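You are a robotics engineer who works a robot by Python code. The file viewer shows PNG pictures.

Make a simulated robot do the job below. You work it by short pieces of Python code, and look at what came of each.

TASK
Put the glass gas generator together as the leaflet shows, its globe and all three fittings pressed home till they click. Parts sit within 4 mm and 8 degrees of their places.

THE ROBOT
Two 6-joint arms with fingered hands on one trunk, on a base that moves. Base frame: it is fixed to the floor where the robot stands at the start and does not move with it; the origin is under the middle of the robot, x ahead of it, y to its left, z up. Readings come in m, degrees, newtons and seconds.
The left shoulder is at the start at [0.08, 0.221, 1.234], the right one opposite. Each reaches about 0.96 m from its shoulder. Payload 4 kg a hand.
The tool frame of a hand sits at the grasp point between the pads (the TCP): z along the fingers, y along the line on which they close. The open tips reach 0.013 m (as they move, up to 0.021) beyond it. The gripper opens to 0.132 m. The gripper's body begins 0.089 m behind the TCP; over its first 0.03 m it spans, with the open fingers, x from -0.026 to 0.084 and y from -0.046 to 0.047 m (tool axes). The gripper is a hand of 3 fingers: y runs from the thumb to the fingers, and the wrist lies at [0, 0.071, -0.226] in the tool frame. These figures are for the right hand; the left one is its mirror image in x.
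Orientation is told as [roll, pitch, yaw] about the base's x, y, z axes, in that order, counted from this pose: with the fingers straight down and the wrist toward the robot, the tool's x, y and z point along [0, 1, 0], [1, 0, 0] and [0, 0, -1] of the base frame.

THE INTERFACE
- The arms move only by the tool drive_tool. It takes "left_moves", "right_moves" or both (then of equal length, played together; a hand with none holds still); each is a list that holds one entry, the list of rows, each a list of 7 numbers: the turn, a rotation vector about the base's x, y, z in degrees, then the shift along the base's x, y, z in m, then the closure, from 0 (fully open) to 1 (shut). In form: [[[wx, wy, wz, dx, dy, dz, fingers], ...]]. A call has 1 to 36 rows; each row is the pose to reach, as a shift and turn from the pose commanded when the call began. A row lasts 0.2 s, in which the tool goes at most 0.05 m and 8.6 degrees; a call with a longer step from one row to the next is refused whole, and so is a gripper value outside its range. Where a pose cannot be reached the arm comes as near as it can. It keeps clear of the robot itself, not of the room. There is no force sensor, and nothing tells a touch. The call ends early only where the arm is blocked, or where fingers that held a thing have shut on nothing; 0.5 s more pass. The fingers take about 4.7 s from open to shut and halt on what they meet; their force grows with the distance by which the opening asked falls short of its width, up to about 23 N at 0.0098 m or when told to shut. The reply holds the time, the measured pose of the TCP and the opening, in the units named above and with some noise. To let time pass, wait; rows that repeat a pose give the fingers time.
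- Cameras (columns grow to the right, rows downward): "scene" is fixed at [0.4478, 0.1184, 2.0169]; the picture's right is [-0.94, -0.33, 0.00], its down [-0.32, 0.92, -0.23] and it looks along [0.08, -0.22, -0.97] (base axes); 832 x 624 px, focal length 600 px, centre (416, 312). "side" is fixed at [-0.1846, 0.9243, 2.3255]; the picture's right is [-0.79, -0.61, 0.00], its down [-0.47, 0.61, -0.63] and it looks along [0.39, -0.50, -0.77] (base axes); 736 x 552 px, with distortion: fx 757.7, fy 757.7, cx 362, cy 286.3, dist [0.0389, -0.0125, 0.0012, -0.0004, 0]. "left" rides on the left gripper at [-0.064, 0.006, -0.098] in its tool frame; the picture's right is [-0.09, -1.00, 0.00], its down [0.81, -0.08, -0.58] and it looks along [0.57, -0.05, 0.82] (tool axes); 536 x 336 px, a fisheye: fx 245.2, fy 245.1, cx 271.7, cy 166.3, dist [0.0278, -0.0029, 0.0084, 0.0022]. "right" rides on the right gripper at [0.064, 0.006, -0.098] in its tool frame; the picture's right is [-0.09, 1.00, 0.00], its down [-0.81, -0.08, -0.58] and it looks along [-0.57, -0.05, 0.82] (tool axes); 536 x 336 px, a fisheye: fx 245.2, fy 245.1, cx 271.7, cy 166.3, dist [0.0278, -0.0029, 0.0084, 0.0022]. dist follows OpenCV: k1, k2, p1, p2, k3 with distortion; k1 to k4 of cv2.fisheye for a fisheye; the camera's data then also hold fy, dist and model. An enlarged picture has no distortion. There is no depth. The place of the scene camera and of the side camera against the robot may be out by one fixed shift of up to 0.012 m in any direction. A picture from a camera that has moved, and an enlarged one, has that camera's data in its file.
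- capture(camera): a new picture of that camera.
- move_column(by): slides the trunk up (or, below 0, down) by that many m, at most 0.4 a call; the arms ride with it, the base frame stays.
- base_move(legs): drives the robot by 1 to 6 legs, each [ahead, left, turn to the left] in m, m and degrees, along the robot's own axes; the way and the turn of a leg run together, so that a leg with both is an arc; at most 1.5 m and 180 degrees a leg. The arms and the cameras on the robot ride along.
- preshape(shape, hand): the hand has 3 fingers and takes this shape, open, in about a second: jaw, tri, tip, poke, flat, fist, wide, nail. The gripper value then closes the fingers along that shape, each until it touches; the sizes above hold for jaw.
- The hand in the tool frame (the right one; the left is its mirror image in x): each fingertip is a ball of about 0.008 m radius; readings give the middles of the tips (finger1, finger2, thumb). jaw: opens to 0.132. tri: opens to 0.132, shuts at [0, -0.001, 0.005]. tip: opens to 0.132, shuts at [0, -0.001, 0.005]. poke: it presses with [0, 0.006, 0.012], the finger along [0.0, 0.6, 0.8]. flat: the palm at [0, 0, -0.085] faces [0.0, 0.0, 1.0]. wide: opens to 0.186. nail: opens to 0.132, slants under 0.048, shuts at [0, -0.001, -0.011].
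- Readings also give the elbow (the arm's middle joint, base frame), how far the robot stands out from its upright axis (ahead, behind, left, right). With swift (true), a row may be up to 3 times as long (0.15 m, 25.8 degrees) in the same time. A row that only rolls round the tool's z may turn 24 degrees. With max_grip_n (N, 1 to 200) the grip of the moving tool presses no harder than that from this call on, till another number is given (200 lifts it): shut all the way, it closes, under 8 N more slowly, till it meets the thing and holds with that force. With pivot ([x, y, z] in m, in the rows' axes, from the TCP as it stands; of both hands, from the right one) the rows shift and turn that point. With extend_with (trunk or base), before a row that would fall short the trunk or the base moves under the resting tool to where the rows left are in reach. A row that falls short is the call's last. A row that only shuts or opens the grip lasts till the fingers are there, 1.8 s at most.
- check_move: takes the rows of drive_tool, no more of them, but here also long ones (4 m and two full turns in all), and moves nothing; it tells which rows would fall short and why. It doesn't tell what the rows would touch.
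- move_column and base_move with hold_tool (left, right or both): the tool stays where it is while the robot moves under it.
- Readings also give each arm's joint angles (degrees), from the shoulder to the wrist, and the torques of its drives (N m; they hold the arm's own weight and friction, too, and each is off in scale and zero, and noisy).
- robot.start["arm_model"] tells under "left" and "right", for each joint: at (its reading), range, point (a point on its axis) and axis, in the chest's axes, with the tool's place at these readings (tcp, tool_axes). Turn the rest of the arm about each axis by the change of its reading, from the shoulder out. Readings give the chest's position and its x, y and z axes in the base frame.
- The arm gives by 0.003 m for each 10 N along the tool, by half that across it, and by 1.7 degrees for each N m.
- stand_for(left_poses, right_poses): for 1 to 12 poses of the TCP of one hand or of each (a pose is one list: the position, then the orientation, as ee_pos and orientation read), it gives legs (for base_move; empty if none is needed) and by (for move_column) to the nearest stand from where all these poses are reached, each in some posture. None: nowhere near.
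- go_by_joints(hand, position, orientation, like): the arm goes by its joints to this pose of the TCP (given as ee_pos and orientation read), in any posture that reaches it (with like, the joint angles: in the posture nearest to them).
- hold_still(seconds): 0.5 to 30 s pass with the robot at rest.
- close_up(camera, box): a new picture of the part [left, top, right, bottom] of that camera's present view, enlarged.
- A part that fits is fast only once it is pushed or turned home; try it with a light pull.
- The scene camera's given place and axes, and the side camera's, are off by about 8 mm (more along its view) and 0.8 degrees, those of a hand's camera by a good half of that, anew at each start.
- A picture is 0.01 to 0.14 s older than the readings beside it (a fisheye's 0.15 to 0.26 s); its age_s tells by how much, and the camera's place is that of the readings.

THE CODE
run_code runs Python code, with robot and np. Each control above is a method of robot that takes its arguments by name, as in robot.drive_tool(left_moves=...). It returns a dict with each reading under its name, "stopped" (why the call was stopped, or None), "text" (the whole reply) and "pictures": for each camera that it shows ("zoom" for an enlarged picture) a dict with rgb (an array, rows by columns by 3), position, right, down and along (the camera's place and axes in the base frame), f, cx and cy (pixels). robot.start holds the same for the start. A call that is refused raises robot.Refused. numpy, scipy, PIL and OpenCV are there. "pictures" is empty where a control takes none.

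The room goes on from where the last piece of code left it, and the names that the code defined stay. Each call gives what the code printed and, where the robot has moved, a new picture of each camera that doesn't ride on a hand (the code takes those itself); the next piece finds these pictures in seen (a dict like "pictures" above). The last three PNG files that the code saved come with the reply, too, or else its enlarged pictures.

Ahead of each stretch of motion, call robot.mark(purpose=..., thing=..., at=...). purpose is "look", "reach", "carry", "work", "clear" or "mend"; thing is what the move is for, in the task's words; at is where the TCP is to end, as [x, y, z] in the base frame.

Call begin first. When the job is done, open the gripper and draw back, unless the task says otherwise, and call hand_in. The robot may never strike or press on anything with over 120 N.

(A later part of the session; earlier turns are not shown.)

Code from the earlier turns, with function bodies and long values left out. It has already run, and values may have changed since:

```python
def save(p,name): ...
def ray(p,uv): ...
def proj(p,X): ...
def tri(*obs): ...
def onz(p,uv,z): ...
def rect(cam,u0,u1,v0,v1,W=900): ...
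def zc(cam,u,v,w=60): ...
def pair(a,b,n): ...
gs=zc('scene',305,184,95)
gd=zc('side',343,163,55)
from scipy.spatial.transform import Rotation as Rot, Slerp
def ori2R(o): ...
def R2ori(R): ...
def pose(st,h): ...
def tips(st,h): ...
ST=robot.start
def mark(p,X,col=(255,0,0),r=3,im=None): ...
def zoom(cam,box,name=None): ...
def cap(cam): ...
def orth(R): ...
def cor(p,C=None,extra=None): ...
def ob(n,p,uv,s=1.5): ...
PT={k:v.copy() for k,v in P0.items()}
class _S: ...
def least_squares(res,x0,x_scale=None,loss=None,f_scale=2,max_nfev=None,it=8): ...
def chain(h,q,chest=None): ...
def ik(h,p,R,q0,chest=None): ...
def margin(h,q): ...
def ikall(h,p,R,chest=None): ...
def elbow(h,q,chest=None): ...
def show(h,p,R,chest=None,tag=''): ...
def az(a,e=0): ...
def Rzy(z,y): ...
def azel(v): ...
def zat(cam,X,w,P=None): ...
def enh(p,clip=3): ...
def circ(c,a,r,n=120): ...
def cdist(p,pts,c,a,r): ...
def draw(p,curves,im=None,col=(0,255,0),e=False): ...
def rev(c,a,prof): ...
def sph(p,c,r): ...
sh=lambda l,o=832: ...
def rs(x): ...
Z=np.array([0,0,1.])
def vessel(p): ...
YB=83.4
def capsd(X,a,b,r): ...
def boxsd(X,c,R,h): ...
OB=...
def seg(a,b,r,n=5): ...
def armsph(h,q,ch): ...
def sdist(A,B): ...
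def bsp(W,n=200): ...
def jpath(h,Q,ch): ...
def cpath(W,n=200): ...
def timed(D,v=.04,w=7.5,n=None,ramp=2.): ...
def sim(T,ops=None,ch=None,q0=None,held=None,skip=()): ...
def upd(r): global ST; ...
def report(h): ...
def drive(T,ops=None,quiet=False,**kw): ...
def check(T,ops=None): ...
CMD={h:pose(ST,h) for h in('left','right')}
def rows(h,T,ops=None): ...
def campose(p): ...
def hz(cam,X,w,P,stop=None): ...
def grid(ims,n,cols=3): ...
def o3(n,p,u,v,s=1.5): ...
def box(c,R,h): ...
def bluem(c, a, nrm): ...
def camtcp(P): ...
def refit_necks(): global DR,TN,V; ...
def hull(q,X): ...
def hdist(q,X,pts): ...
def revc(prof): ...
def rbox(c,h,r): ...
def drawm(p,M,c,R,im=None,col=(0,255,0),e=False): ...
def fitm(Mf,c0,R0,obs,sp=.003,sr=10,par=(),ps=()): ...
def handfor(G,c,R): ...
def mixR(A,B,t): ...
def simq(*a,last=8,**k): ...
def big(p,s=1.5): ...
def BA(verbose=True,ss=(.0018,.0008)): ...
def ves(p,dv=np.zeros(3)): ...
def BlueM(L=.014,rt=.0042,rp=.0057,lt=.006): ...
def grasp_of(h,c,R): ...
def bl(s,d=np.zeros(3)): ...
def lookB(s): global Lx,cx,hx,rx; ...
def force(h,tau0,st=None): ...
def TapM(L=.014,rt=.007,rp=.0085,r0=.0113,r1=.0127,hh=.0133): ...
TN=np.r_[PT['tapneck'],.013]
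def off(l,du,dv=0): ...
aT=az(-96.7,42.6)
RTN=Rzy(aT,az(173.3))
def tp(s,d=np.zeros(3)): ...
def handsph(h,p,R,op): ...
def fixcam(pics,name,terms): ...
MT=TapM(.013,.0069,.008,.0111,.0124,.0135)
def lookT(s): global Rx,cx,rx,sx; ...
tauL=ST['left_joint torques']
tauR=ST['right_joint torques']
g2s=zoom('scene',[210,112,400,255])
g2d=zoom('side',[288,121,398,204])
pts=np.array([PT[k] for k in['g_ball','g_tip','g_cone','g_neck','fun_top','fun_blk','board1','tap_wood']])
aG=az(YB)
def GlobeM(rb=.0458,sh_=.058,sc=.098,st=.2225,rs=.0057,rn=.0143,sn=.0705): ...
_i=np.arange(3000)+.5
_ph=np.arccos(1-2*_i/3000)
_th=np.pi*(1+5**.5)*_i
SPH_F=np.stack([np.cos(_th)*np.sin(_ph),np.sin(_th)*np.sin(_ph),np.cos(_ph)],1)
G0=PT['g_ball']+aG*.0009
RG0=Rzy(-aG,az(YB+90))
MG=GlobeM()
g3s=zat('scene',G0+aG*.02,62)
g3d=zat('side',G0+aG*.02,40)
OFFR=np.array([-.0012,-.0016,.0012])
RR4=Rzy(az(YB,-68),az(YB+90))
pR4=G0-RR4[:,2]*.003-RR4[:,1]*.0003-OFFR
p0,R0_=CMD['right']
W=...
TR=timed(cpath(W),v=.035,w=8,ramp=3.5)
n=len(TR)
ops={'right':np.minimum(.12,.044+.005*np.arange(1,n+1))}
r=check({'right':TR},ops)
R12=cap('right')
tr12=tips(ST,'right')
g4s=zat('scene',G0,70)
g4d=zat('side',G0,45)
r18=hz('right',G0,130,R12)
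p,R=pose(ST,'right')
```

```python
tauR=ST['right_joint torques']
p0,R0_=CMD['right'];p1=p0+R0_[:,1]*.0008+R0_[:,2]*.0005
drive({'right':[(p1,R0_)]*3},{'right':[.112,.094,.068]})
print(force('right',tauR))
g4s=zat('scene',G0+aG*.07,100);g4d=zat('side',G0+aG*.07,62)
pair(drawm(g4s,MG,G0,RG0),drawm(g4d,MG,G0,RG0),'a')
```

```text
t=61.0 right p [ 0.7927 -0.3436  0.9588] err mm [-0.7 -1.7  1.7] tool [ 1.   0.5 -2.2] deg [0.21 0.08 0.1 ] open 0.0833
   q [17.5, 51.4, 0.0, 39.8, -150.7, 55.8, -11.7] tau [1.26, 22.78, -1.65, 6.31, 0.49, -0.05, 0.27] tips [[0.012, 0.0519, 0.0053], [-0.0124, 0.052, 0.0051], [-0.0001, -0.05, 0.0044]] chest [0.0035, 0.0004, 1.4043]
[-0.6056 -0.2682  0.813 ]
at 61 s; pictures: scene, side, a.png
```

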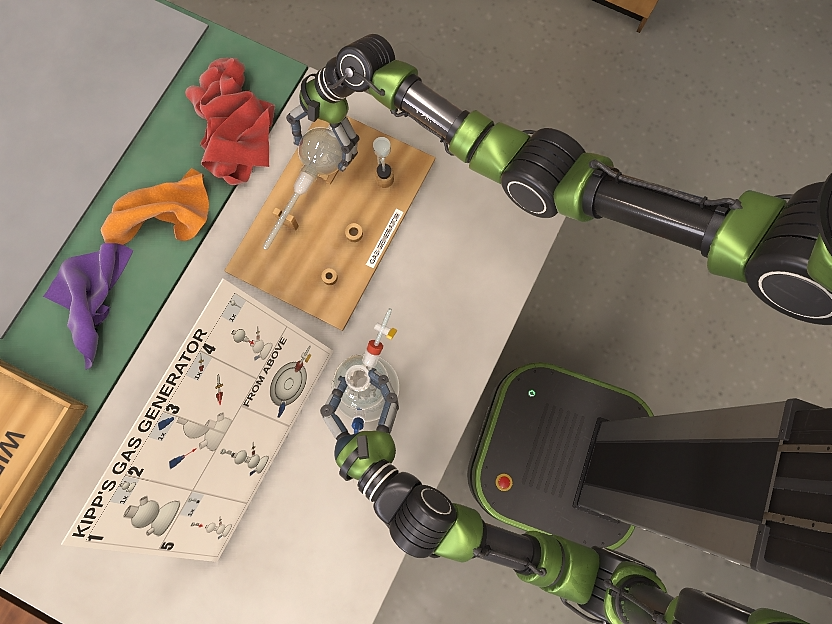

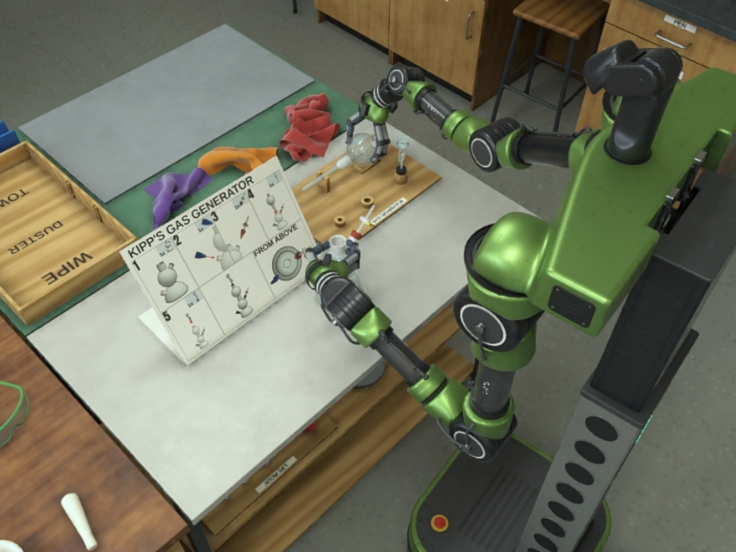

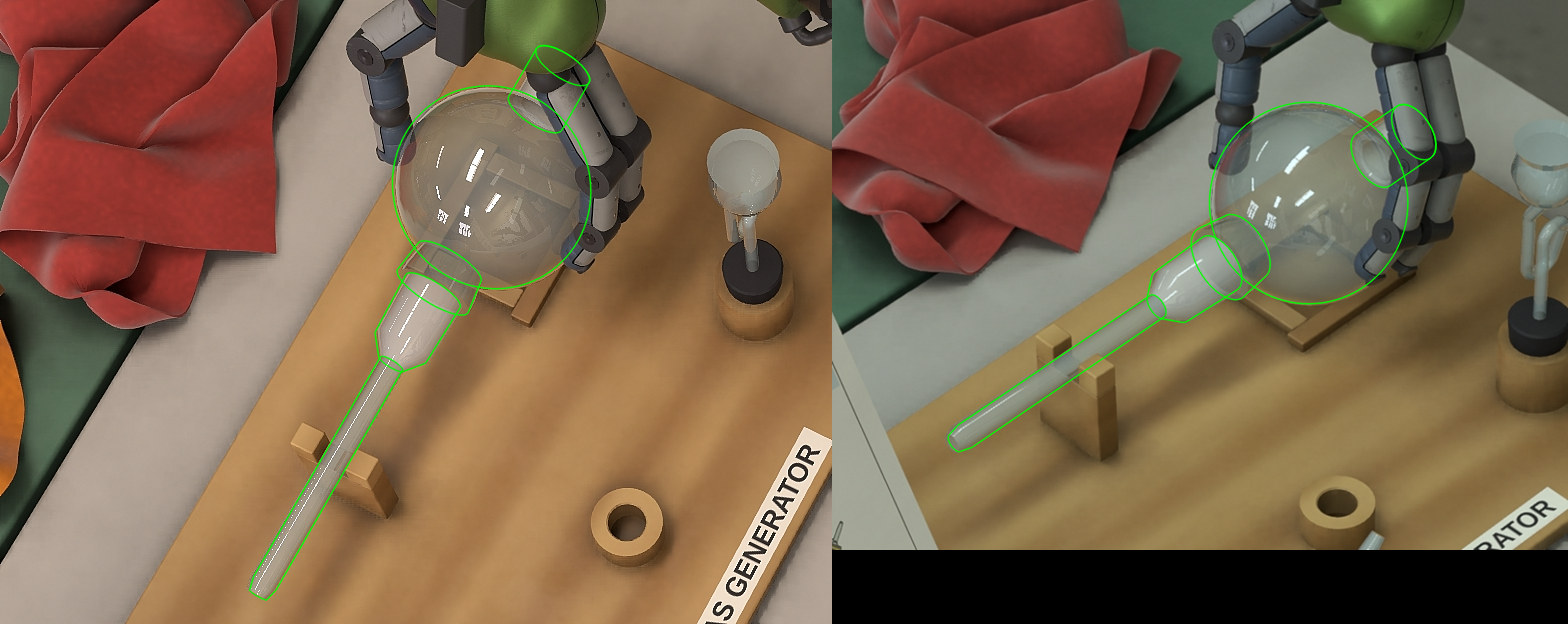

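```python
GG=grasp_of('right',G0,RG0)
NT=PT['neck_top'].copy()
RGU=Rzy(Z,az(-45))
def gl(s,d=np.zeros(3)): return handfor(GG,NT+Z*(.058+s)+d,RGU)
robot.mark(purpose='carry',thing='globe',at=[float(x) for x in gl(0)[0]])
p0,R0_=CMD['right']
drive({'right':[(p0+Z*d,R0_) for d in(.004,.012,.024,.036,.042)]})
print(force('right',tauR))
G1=G0+Z*.042
g4s=zat('scene',G1+aG*.07,100);g4d=zat('side',G1+aG*.07,62)
pair(drawm(g4s,MG,G1,RG0),drawm(g4d,MG,G1,RG0),'a')
def heldG(): return [np.r_[GG[0]+GG[1][:,2]*s,r] for s,r in[(0,.046),(.06,.016),(-.06,.018),(-.085,.014)]+[(x,.006) for x in np.linspace(-.1,-.218,12)]]
pre=gl(.1645+.02)
p0,R0_=CMD['right']
W=[CMD['right'],(p0+[-.01,0,.09],mixR(R0_,pre[1],.03)),([.74,-.29,1.24],mixR(R0_,pre[1],.35)),([.62,-.10,1.385],mixR(R0_,pre[1],.85)),(pre[0]+Z*.06,pre[1]),pre]
TR=timed(cpath(W),v=.035,w=6,ramp=3)
sim({'right':TR},held={'right':heldG()},skip=('globe',));check({'right':TR})
sim({'right':[gl(s) for s in(.18,.12,.06,0,0)]},{'right':[.083]*4+[.11]},skip=('globe',))
```

```text
t=62.5 right p [ 0.7928 -0.3429  1.0016] err mm [-0.6 -1.   2.5] tool [ 0.1  0.5 -2.7] deg [0.11 0.09 0.1 ] open 0.0833
   q [17.5, 51.1, 0.0, 47.6, -152.8, 62.4, -7.5] tau [1.15, 24.47, -1.64, 7.42, 0.69, -0.21, 0.36] tips [[0.012, 0.0519, 0.0053], [-0.0124, 0.052, 0.0051], [-0.0001, -0.05, 0.0044]] chest [0.0034, 0.0004, 1.4043]
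[-0.421  -0.2883  3.133 ]
 0 r [ 0.793 -0.342  1.005] [  17   52   47 -153   62   -8] m11 funnel 43 | arms 302
 1 r [ 0.791 -0.341  1.022] [  17   51   51 -153   65   -7] m11 funnel 41 | arms 294
 2 r [ 0.786 -0.339  1.05 ] [  17   50   58 -153   69   -8] m11 funnel 42 | arms 280
 3 r [ 0.78  -0.334  1.083] [  17   48   66 -151   73  -10] m13 funnel 44 | arms 260
 4 r [ 0.773 -0.327  1.11 ] [  17   47   72 -149   75  -13] m15 funnel 52 | arms 242
 5 r [ 0.767 -0.32   1.133] [  17   46   78 -147   78  -16] m17 funnel 64 | arms 226
 6 r [ 0.761 -0.312  1.154] [  17   45   82 -145   79  -19] m19 funnel 77 | arms 212
 7 r [ 0.754 -0.304  1.172] [  17   44   87 -142   80  -22] m22 funnel 90 | arms 200
 8 r [ 0.748 -0.295  1.189] [  16   43   90 -140   82  -26] m24 funnel 104 | arms 190
 9 r [ 0.741 -0.286  1.205] [  16   43   94 -137   83  -29] m27 leaflet 116 | arms 181
10 r [ 0.734 -0.276  1.22 ] [  16   42   97 -134   84  -32] m30 tap 109 | arms 172
11 r [ 0.727 -0.266  1.234] [  16   42  100 -132   85  -36] m30 tap 96 | arms 163
12 r [ 0.72  -0.255  1.248] [  16   41  103 -129   86  -39] m29 tap 84 | arms 155
13 r [ 0.712 -0.243  1.261] [  15   41  105 -126   87  -42] m28 tap 74 | arms 149
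14 r [ 0.704 -0.231  1.274] [  15   40  108 -123   88  -45] m27 tap 65 | arms 143
15 r [ 0.696 -0.218  1.286] [  14   40  110 -120   89  -49] m26 tap 58 | arms 138
16 r [ 0.687 -0.205  1.298] [  14   40  112 -118   90  -52] m25 tap 52 | arms 134
17 r [ 0.678 -0.19   1.309] [  13   40  114 -115   91  -55] m24 tap 46 | arms 130
18 r [ 0.669 -0.175  1.32 ] [  12   40  115 -113   92  -58] m23 tap 42 | arms 126
19 r [ 0.66  -0.159  1.33 ] [  11   40  117 -111   93  -61] m22 tap 39 | arms 123
20 r [ 0.65  -0.142  1.34 ] [  10   40  119 -109   94  -64] m21 tap 37 | arms 118
21 r [ 0.64  -0.124  1.349] [   9   40  120 -107   95  -68] m20 tap 37 | arms 113
22 r [ 0.629 -0.104  1.358] [   7   40  122 -105   96  -70] m19 tap 38 | arms 107
23 r [ 0.617 -0.081  1.365] [   5   40  123 -104   98  -73] m17 tap 42 | arms 100
24 r [ 0.605 -0.057  1.372] [   2   40  124 -104   99  -76] m16 tap 50 | arms 91
25 r [ 0.592 -0.029  1.377] [  -1   40  125 -104  100  -79] m15 tap 62 | arms 81
26 r [0.577 0.001 1.377] [  -5   40  126 -105  101  -83] m14 tap 66 | arms 70
27 r [0.564 0.031 1.369] [  -8   38  127 -107  102  -87] m13 vessel 52 | arms 57
28 r [0.556 0.05  1.35 ] [ -11   35  128 -108  102  -92] m13 vessel 30 | arms 40
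29 r [0.554 0.054 1.333] [ -12   32  128 -109  101  -95] m14 vessel 14 | arms 27
30 r [0.554 0.054 1.328] [ -12   32  128 -109  101  -95] m14 vessel 8 | arms 23
every row is in reach
right fingertips at the last pose, as now bent (base frame): [[0.595, 0.023, 1.338], [0.589, 0.016, 1.316], [0.519, 0.091, 1.327]]
 0 r [0.554 0.054 1.323] [ -12   31  128 -109  101  -96] m14 table 128 | arms 151
 1 r [0.554 0.054 1.263] [ -12   22  127 -111   97 -105] m18 table 110 | arms 95
 2 r [0.554 0.054 1.203] [ -12   15  125 -112   94 -114] m21 tap 90 | arms 46
 3 r [0.554 0.054 1.143] [ -12    9  121 -112   90 -124] m25 tap 41 | arms 27
 4 r [0.554 0.054 1.143] [ -12    9  121 -112   90 -124] m25 tap 39 | arms 16
at 63 s; pictures: scene, side, a.png
```

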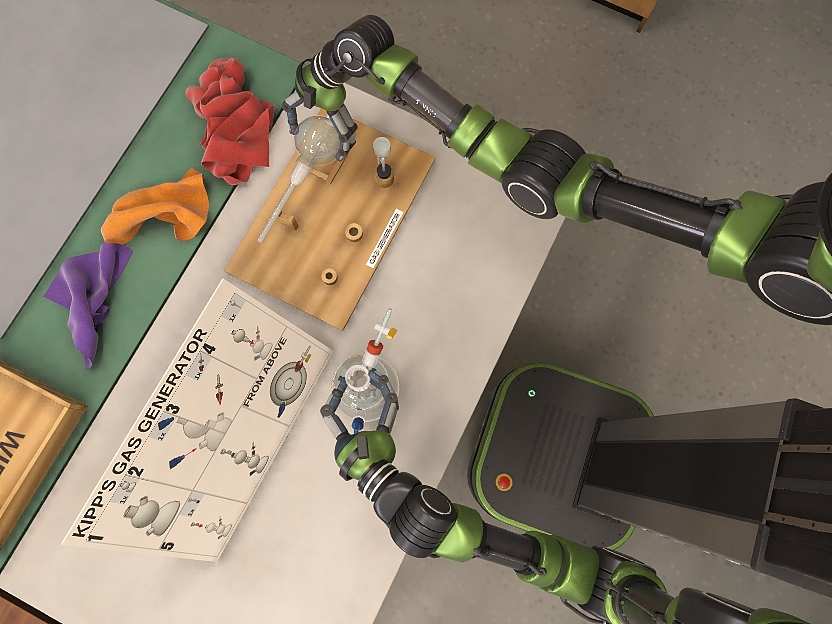

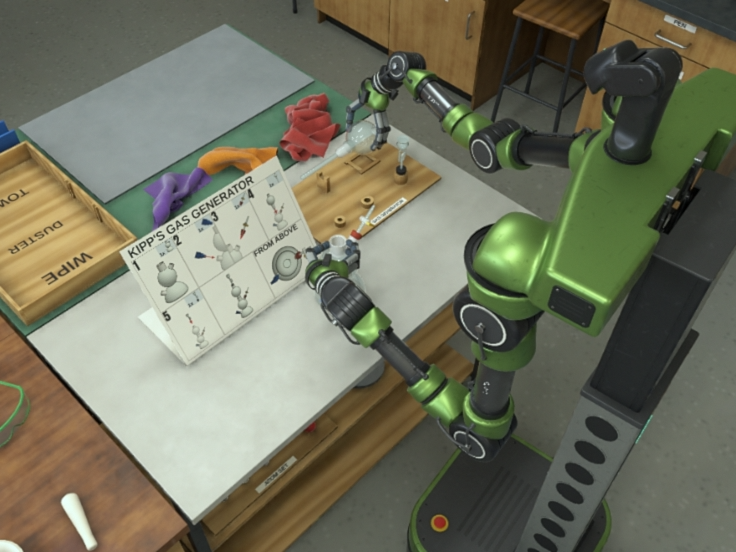

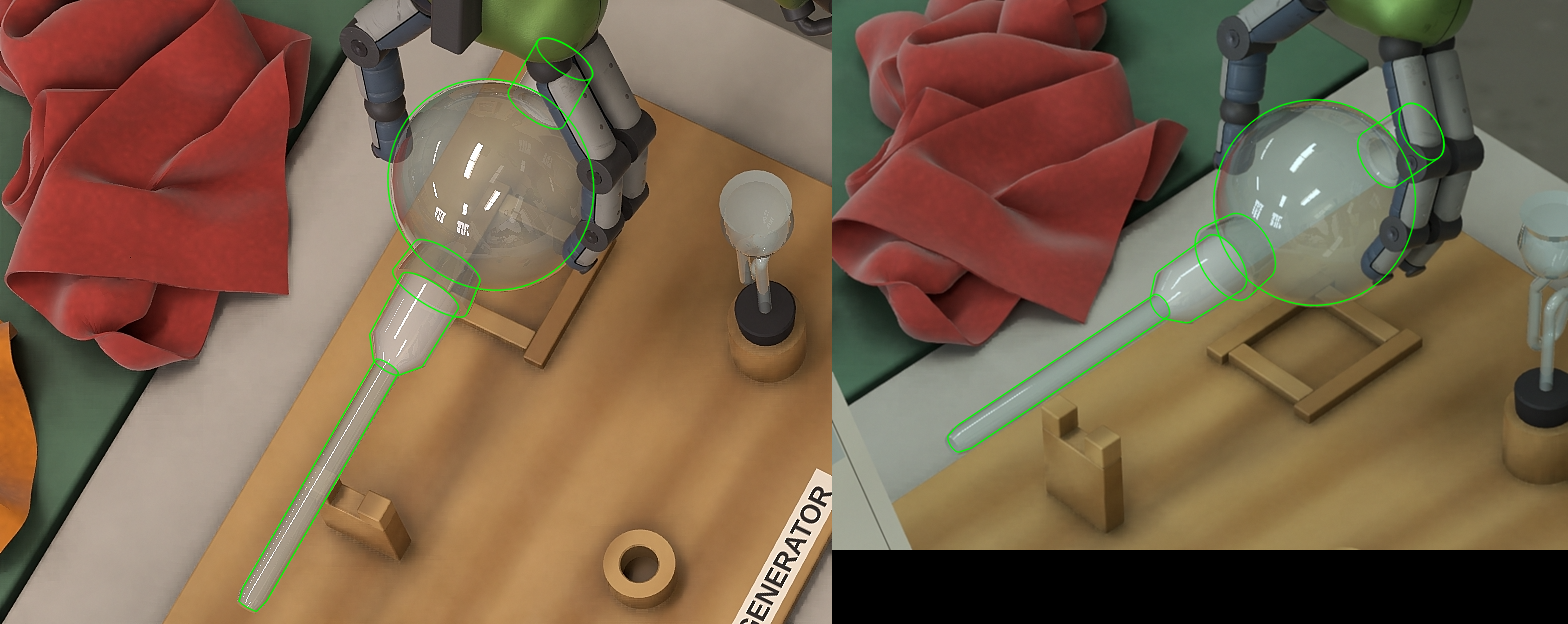

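```python
TR=timed(cpath(W),v=.038,w=7,ramp=3)
drive({'right':TR})
L12=cap('left');R13=cap('right')
G1=NT+Z*(.058+.1845)
g5s=zat('scene',G1-Z*.1,80);g5d=zat('side',G1-Z*.09,95)
pair(draw(g5s,ves(g5s)[2:3],im=drawm(g5s,MG,G1,RGU),col=(255,255,0)),draw(g5d,ves(g5d)[2:3],im=drawm(g5d,MG,G1,RGU),col=(255,255,0)),'a')
h17=hz('left',NT+Z*.03,90,L12);r19=hz('right',NT+Z*.03,45,R13);s15=zat('side',NT+Z*.02,28)
grid([h17,r19,s15['rgb'][:536,100:636]]+[draw(p,ves(p)[2:3],im=drawm(p,{'stem':MG['stem']},G1,RGU),col=(255,255,0))[:536,o:o+536] for p,o in((h17,0),(r19,0),(s15,100))],'b')
```

```text
t=68.8 right p [0.5532 0.0526 1.3303] err mm [-0.5 -1.6  2.7] tool [ 2.   0.8 -2.4] deg [-0.07 -0.07 -0.  ] open 0.0831
   q [-11.5, 31.7, 0.0, 128.9, -109.1, 101.1, -94.7] tau [1.13, 15.87, -1.59, 2.89, 0.56, -1.13, -0.17] tips [[0.012, 0.0519, 0.0053], [-0.0124, 0.052, 0.0051], [-0.0001, -0.05, 0.0044]] chest [0.003, 0.0004, 1.4047]
b cell 536 536
at 69 s; pictures: scene, side, a.png, b.png
```

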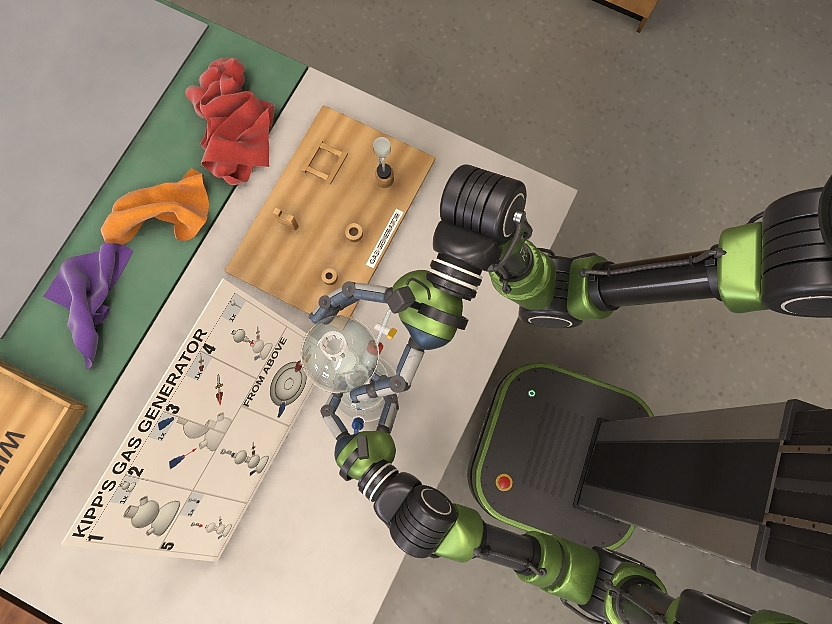

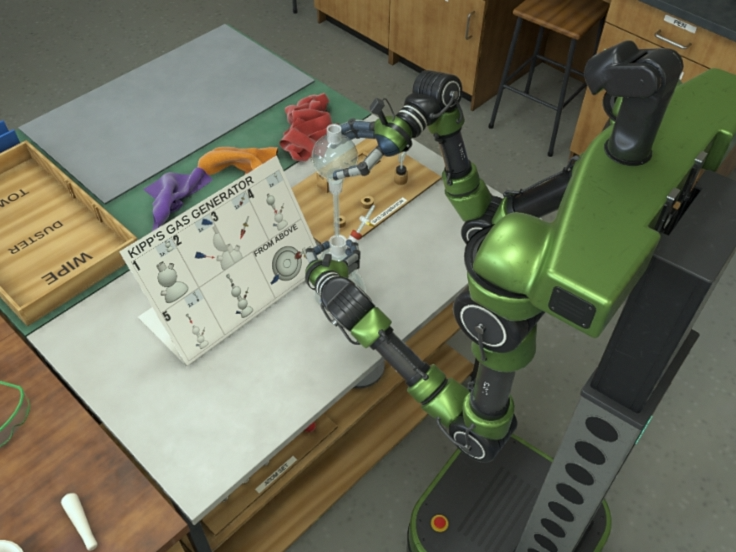

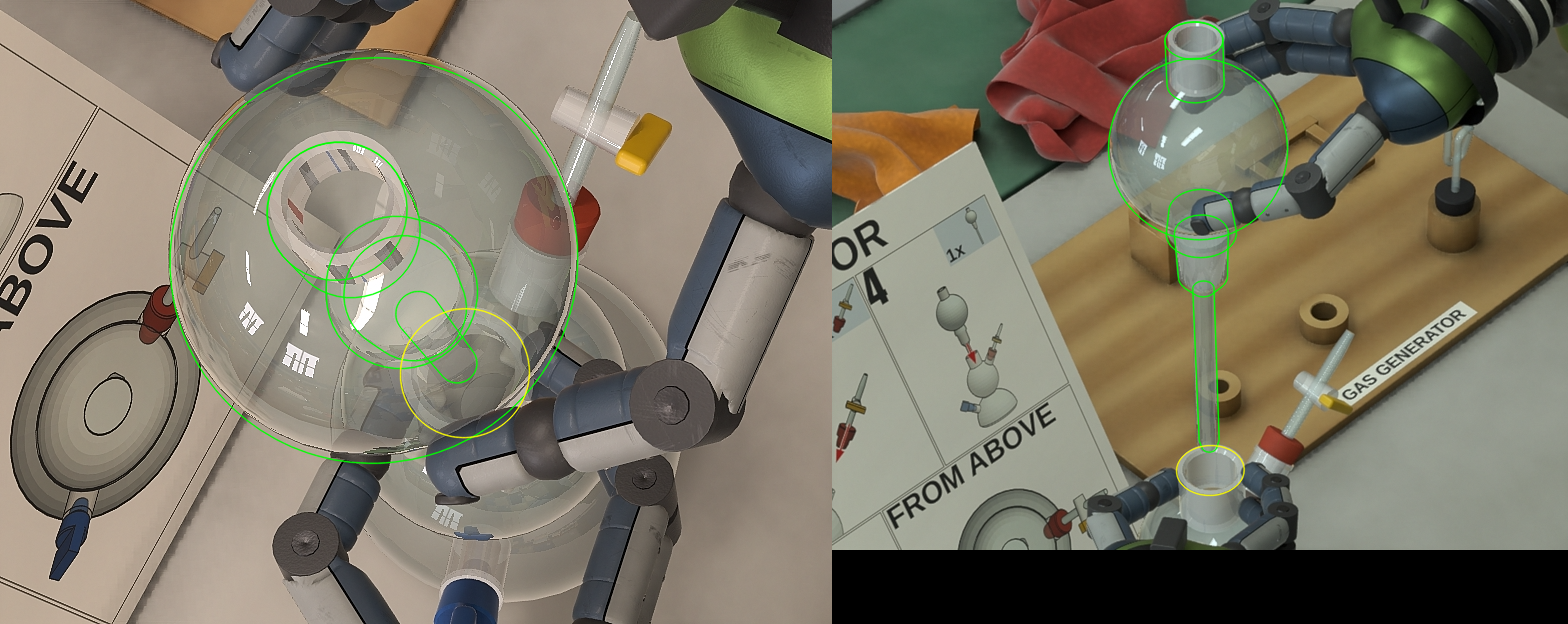

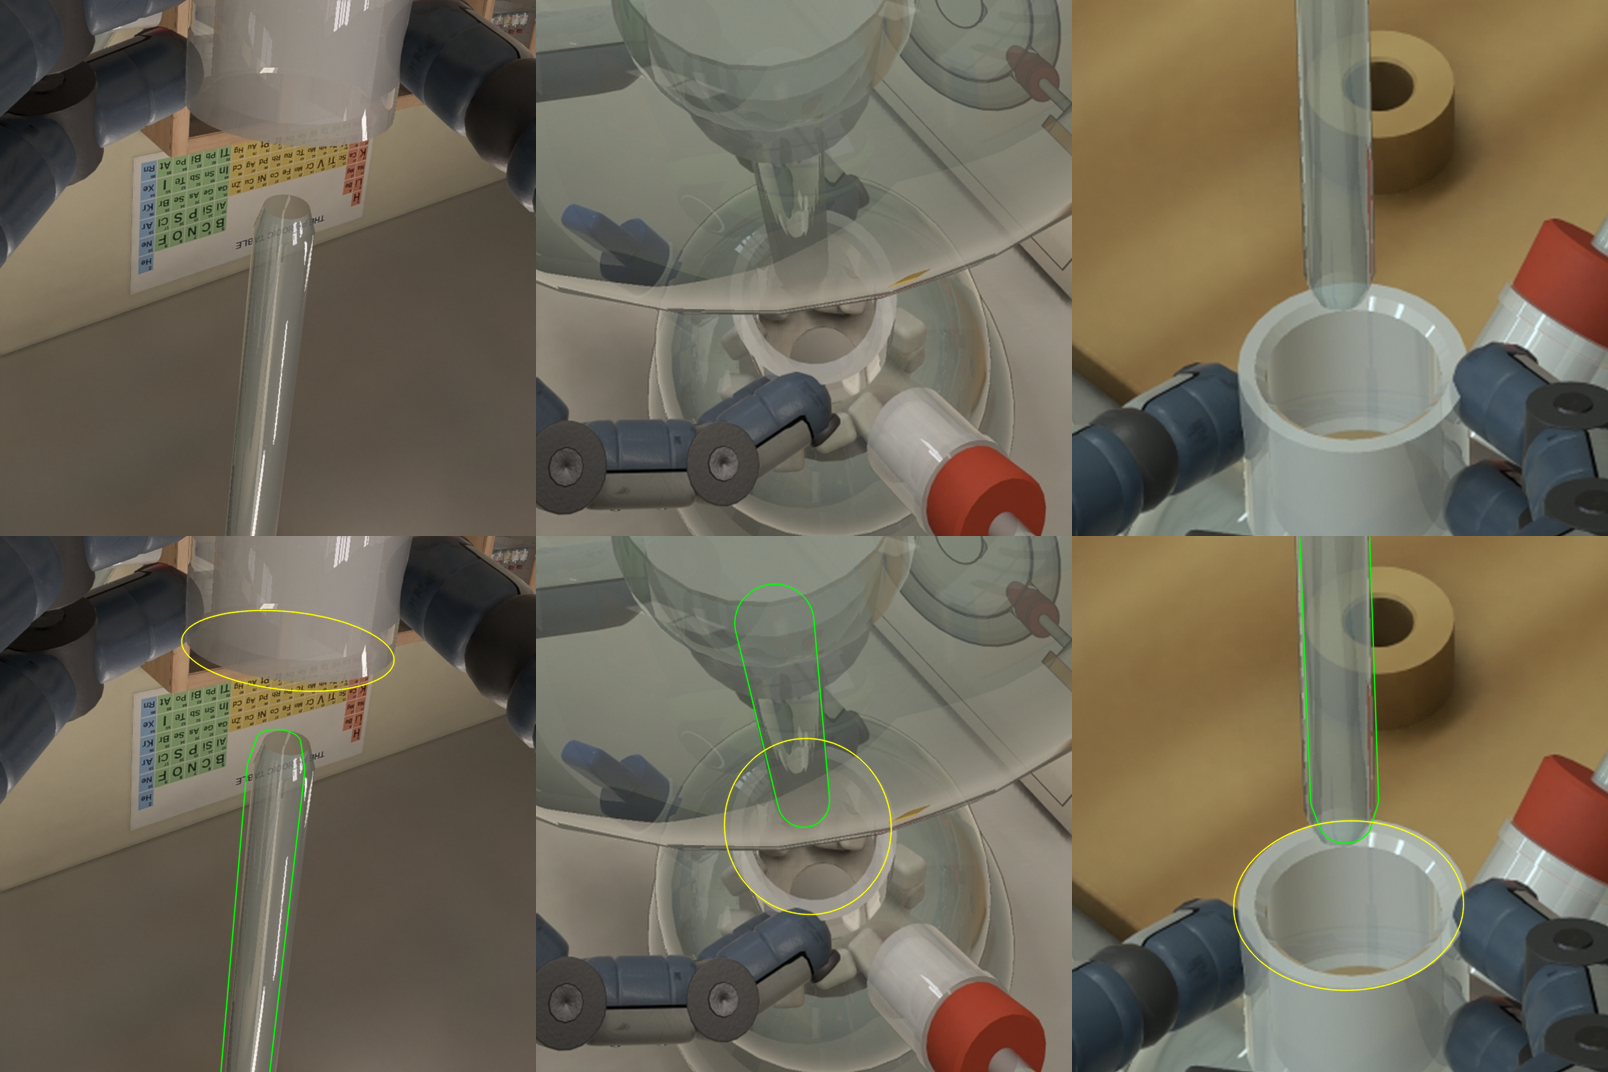

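```python
obsG=[(g5s,'ball',[(173,255),(380,48),(581,255),(375,454),(232,110),(525,108)]),(g5s,'top',[(273,198),(343,130),(411,200),(342,267)]),
(g5d,'ball',sh([(1108,146),(1288,146),(1135,83),(1135,210)]),1),(g5d,'top',sh([(1166,38),(1224,38),(1195,18),(1195,58)]),1),
(s15,'stem',off([(1296,10),(1369,10),(1300,140),(1372,140),(1304,270),(1376,270),(1340,310)],-972)),(h17,'stem',[(254,228),(315,236),(287,194),(239,380),(296,380),(224,530),(277,530)],4),(r19,'stem',sh([(754,175),(826,190),(768,240),(829,260)],536),4)]
c,R,M=fitm(GlobeM,G1,RGU,obsG,sp=.004,sr=np.array([4,4,.1]))
print('globe',(c-G1)*1000,np.degrees(Rot.from_matrix(R@RGU.T).as_rotvec()),'tip',(c-R[:,2]*.2225-NT)*1000)
c15=zat('scene',NT,26);c16=zat('scene',TN[:3]+aT*.045,40);s16=zat('side',TN[:3]+aT*.035,35)
grid([draw(c15,ves(c15)[2:3],e=1)[50:586,150:686],drawm(c16,{k:MT[k] for k in('cap','yel','tube')},TN[:3],RTN)[50:586,150:686],drawm(s16,{k:MT[k] for k in('cap','yel','tube')},TN[:3],RTN)[:536,100:636]],'a')
f=lambda x:np.r_[cdist(cor(s15),off([(1238,368),(1352,283),(1352,452),(1455,330)],-972),NT+x,Z,.0195)/1.5,cdist(cor(r19),sh([(732,295),(897,300),(835,376),(760,358)],536),NT+x,Z,.0195)/4,cdist(cor(h17),[(185,100),(396,115),(330,147),(240,137)],NT+x,Z,.0195)/4,x[2]/.0003]
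dN=least_squares(f,np.zeros(3)).x;print(dN*1000,f(dN).round(1))
```

```text
fit c [0.555  0.0527 1.3279] axis [-95.1  89.3] par [] rms 1.07 sd mm [0.14 0.14 0.33] deg [0.1 0.1 0.1]
globe [ 0.2397 -1.9019 -0.4408] [ 0.7152 -0.0635  0.0004] tip [ 0.4864  0.8754 19.5766]
a cell 536 536
[ 0.2358 -1.0325 -0.4689] [-1.3 -0.6  0.4 -0.2 -1.   0.6 -0.4 -0.5  1.1 -1.2  0.3  0.8 -1.6]
at 69 s; pictures: a.png
```

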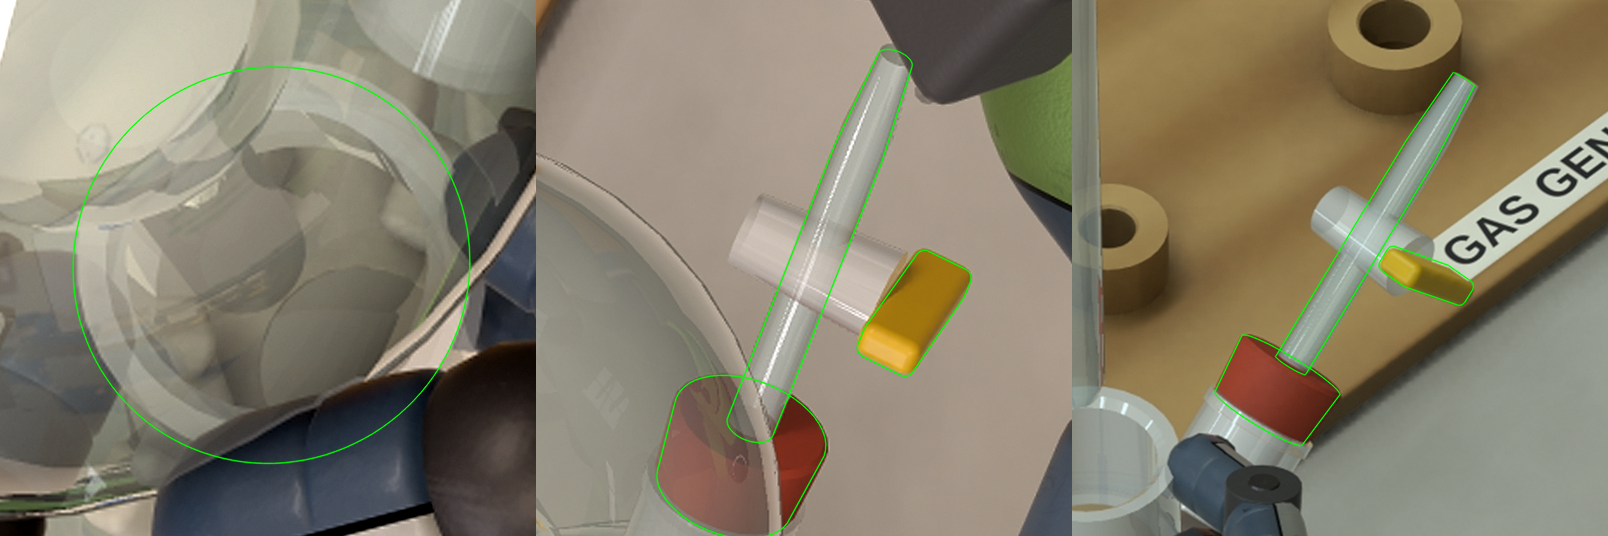

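```python
NT=NT+[0,-.0007,0];GG=grasp_of('right',c,R)
TR=[gl(s) for s in(.18,.171,.158,.143,.127,.111,.095,.08,.066,.054,.045,.039,.036)]
drive({'right':TR})
def lookG(s):
    global hx,sx,cx,G1,Lx
    G1=NT+Z*(.058+s);Lx=cap('left')
    hx=hz('left',NT+Z*.012,70,Lx);sx=zat('side',NT+Z*(.05+s/2),52);cx=zat('scene',G1,58)
    grid([hx,sx['rgb'][:536,100:636],cx['rgb'][44:580,150:686]]+[draw(p,rev(NT,Z,[(0,.0195)]),im=drawm(p,MG,G1,RGU),col=(255,255,0))[v:v+536,o:o+536] for p,o,v in((hx,0,0),(sx,100,0),(cx,150,44))],'a')
lookG(.036)
```

```text
t=71.8 right p [0.5526 0.054  1.1826] err mm [-0.8 -1.4  3.1] tool [ 2.3  0.4 -2.6] deg [ 0.08  0.29 -0.  ] open 0.0831
   q [-11.8, 12.5, 0.0, 124.4, -112.4, 93.0, -116.8] tau [0.91, 11.58, -1.78, 5.39, 0.91, -0.92, -0.18] tips [[0.012, 0.0519, 0.0053], [-0.0124, 0.052, 0.0051], [-0.0001, -0.05, 0.0044]] chest [0.0027, 0.0003, 1.4047]
a cell 536 536
at 72 s; pictures: scene, side, a.png
```

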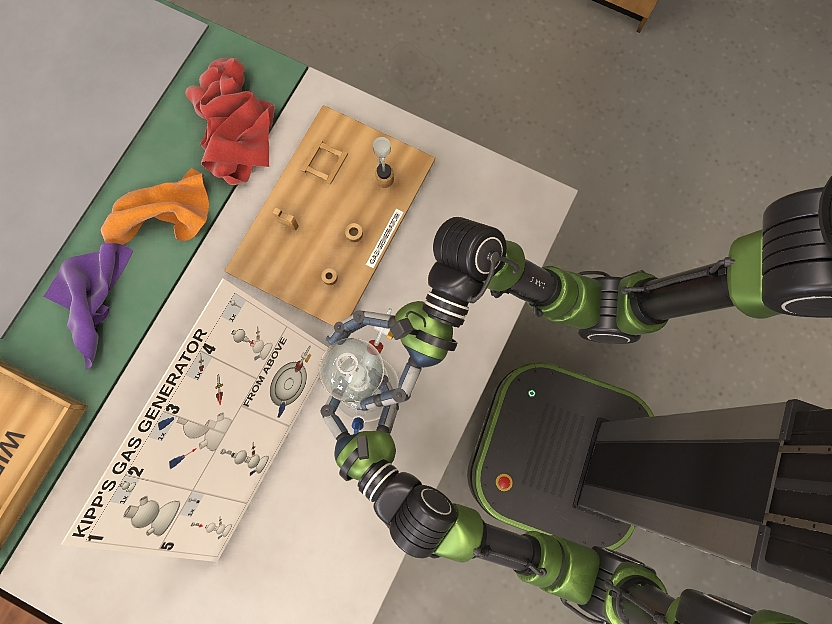

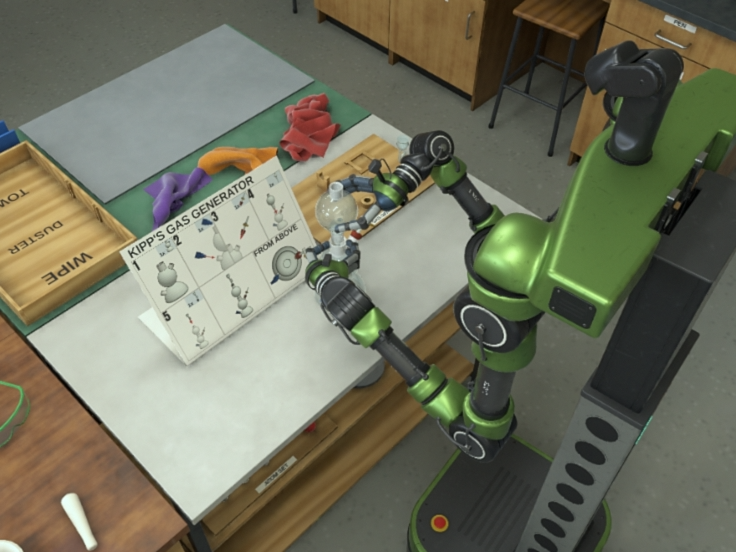

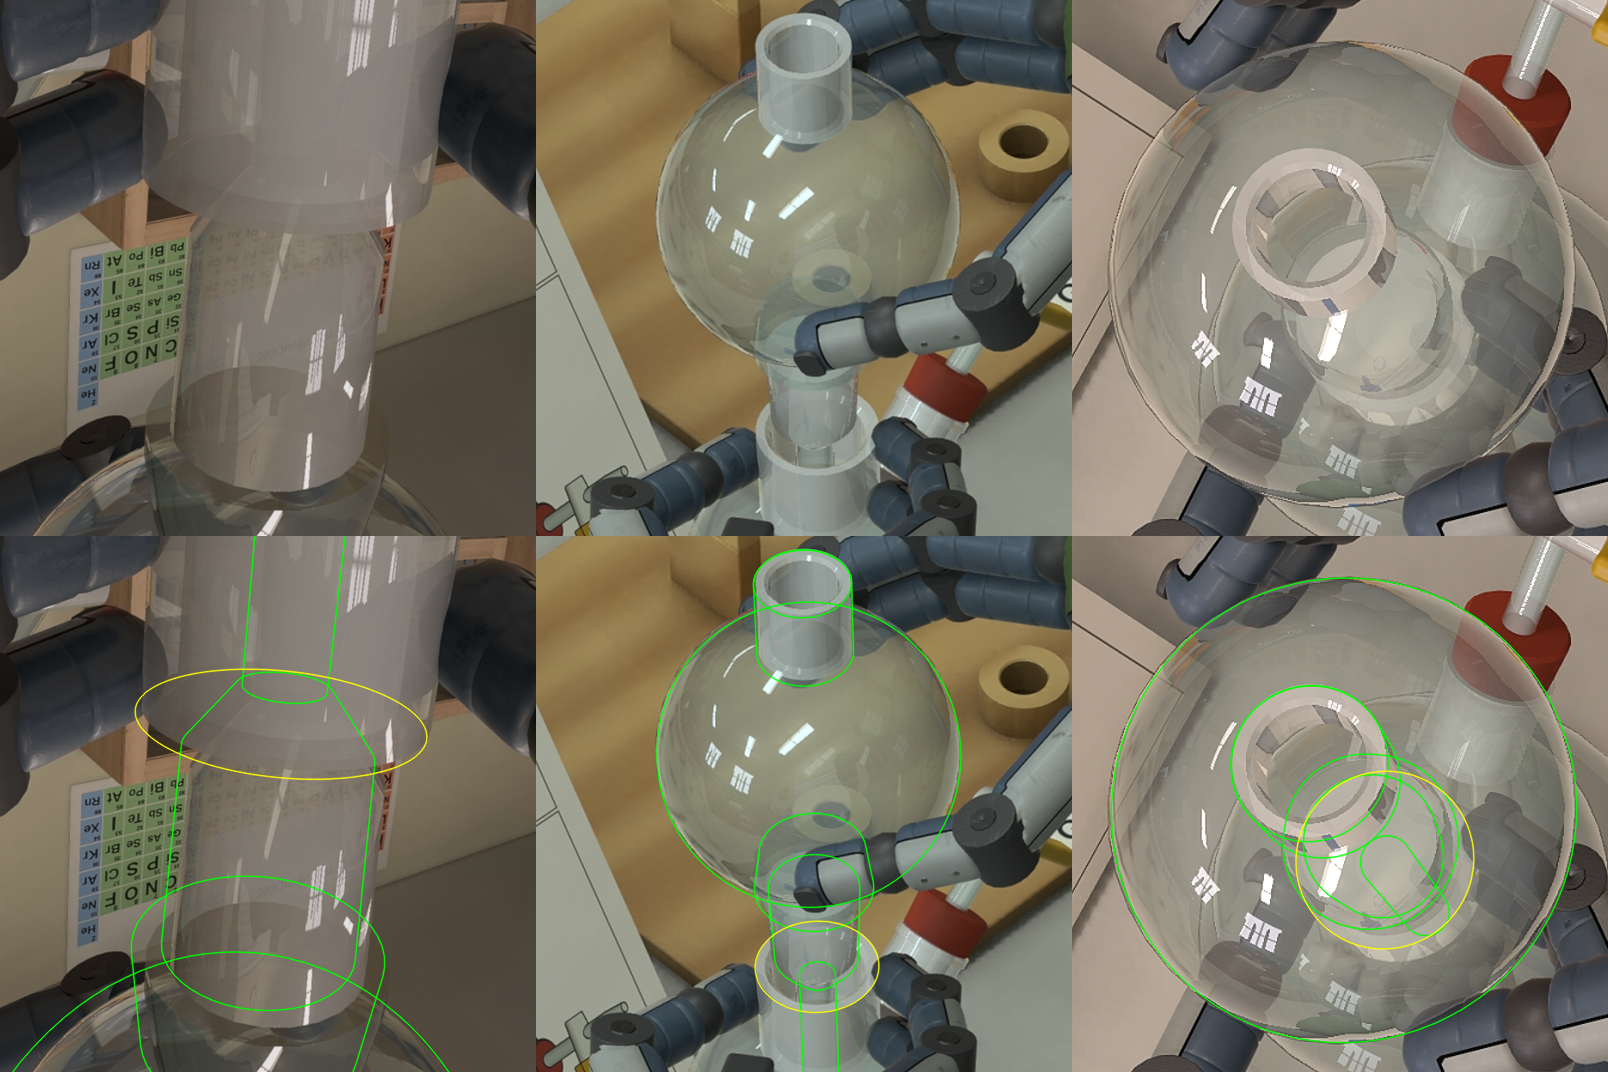

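```python
tauL=ST['left_joint torques'];tauR=ST['right_joint torques']
robot.mark(purpose='work',thing='globe',at=[float(x) for x in gl(0)[0]])
drive({'right':[gl(s) for s in(.032,.026,.02,.014,.009,.005,.002,-.001,-.003,-.005)]})
print('F right',force('right',tauR),'F left',force('left',tauL))
lookG(0)
```

```text
t=74.1 right p [0.5509 0.0533 1.1431] err mm [-2.5 -2.1  4.6] tool [ 3.  -0.3 -4.8] deg [ 0.01 -0.2  -0.  ] open 0.083
   q [-11.8, 8.6, 0.0, 121.5, -112.6, 90.4, -123.4] tau [0.28, 6.34, -1.84, 1.63, 0.22, 0.48, 0.62] tips [[0.012, 0.0519, 0.0053], [-0.0124, 0.052, 0.0051], [-0.0001, -0.05, 0.0044]] chest [0.0003, 0.0004, 1.4053]
F right [-1.325   1.0976 -8.4986] F left [-2.057 -0.537  0.824]
a cell 536 536
at 74 s; pictures: scene, side, a.png
```

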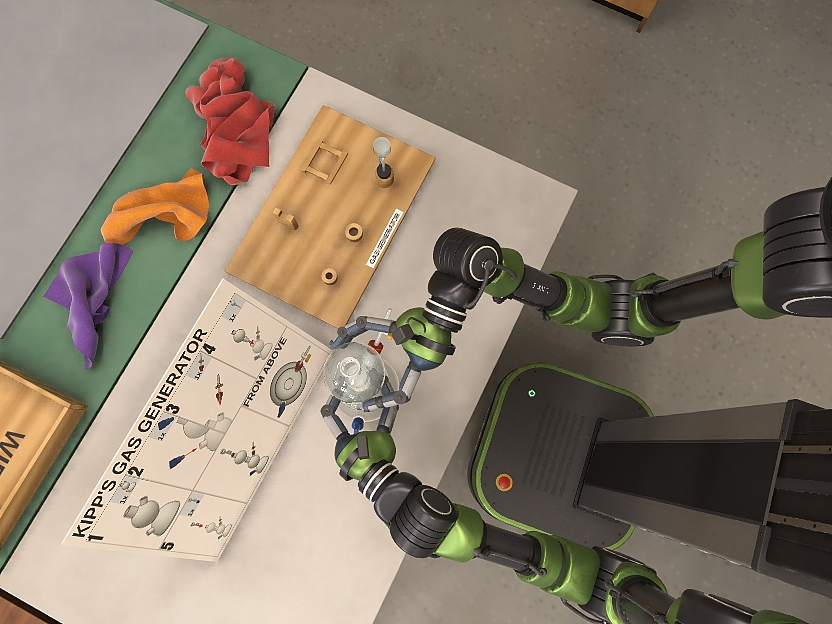

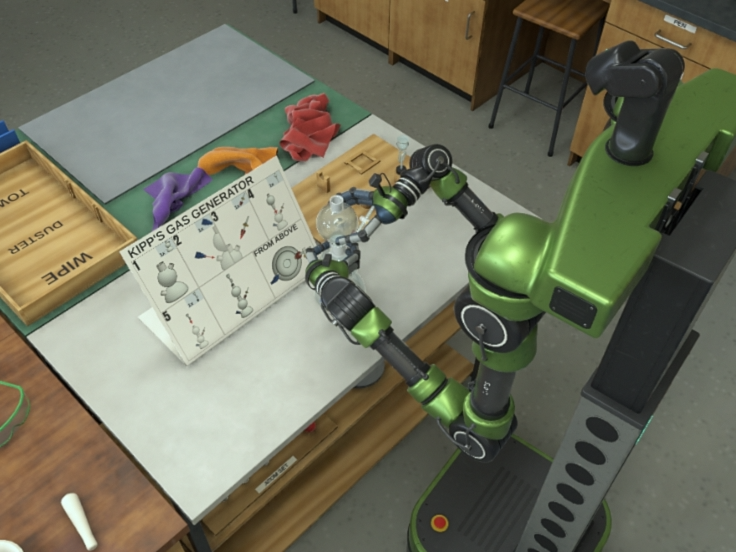

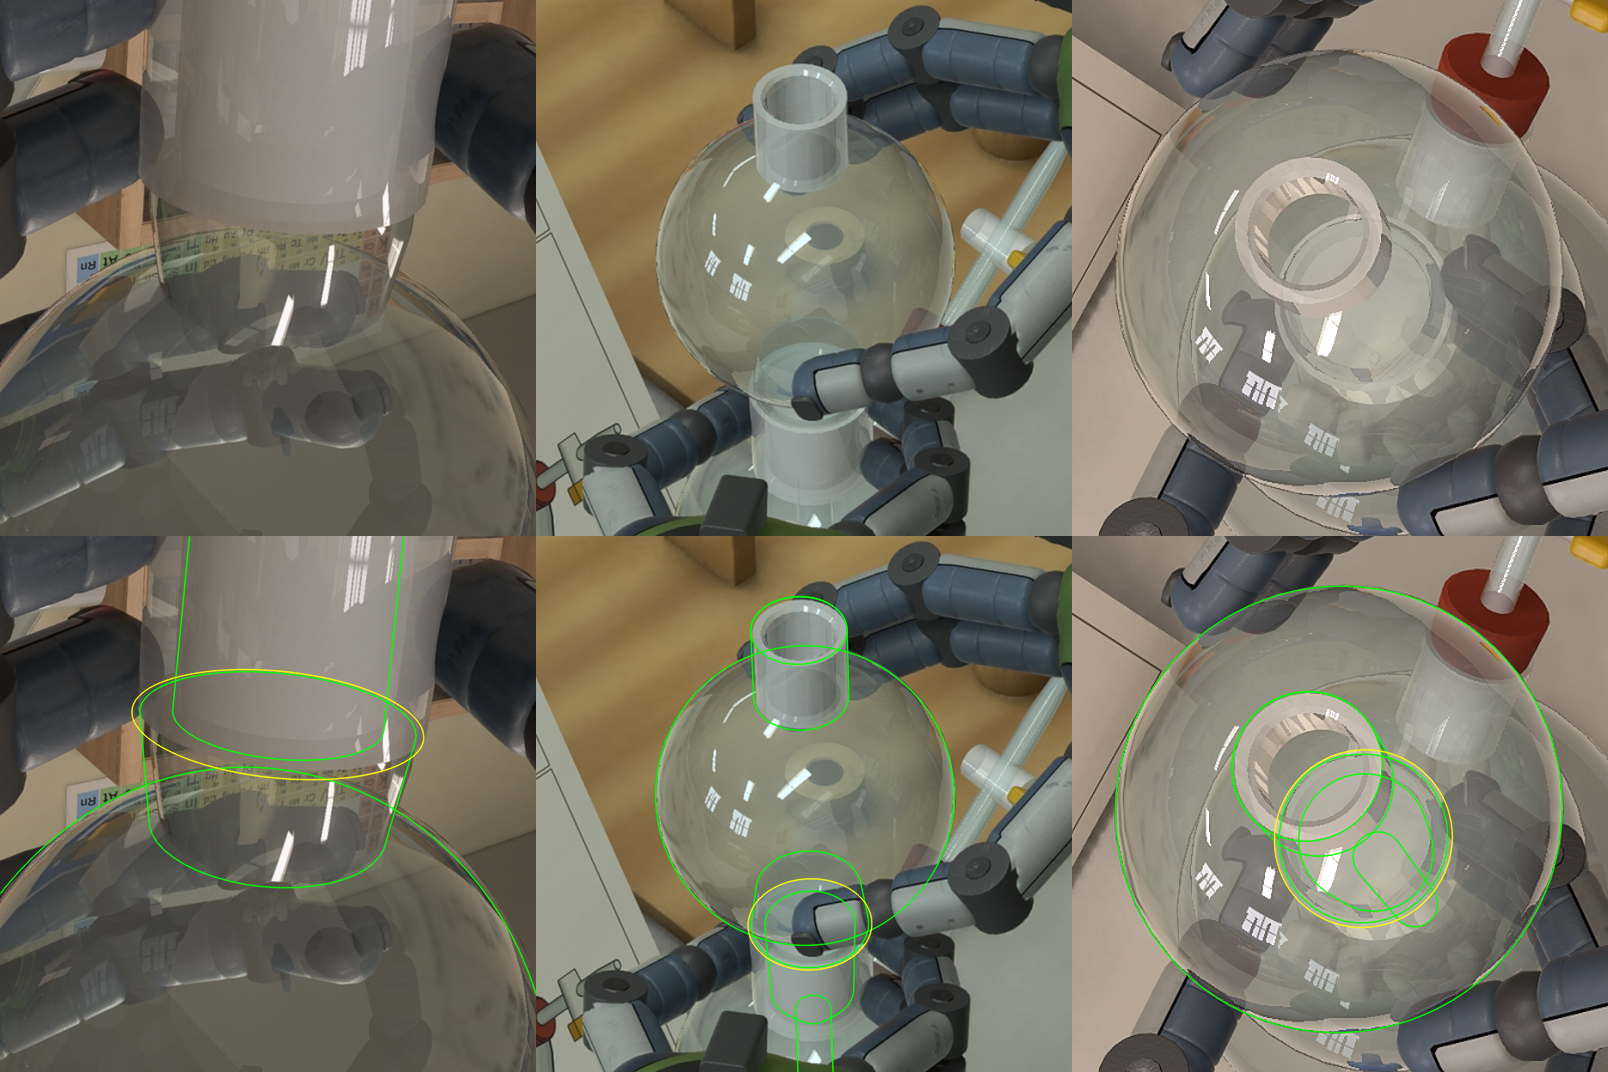

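```python
hprev=hx;sprev=sx
robot.mark(purpose='work',thing='globe (light pull)',at=[float(x) for x in gl(.001)[0]])
drive({'right':[gl(s) for s in(-.002,0,.0012)]})
print('F right',force('right',tauR),'F left',force('left',tauL))
lookG(0)
grid([enh(hprev),enh(hx),sprev['rgb'][:536,100:636],sx['rgb'][:536,100:636]],'a',2)
```

```text
t=75.0 right p [0.552  0.0535 1.1441] err mm [-1.4 -1.9 -0.6] tool [-1.5  0.3 -1.9] deg [-0.42  0.22 -0.01] open 0.083
   q [-11.9, 8.9, 0.0, 121.8, -112.8, 90.8, -122.5] tau [-0.25, 12.49, -1.82, 6.62, 1.52, -1.05, -0.28] tips [[0.012, 0.0519, 0.0053], [-0.0124, 0.052, 0.0051], [-0.0001, -0.05, 0.0044]] chest [0.0021, 0.0004, 1.4041]
F right [-1.4279  1.2244  2.0778] F left [-2.0882  0.6103  0.3587]
a cell 536 536
a cell 536 536
at 75 s; pictures: scene, side, a.png
```

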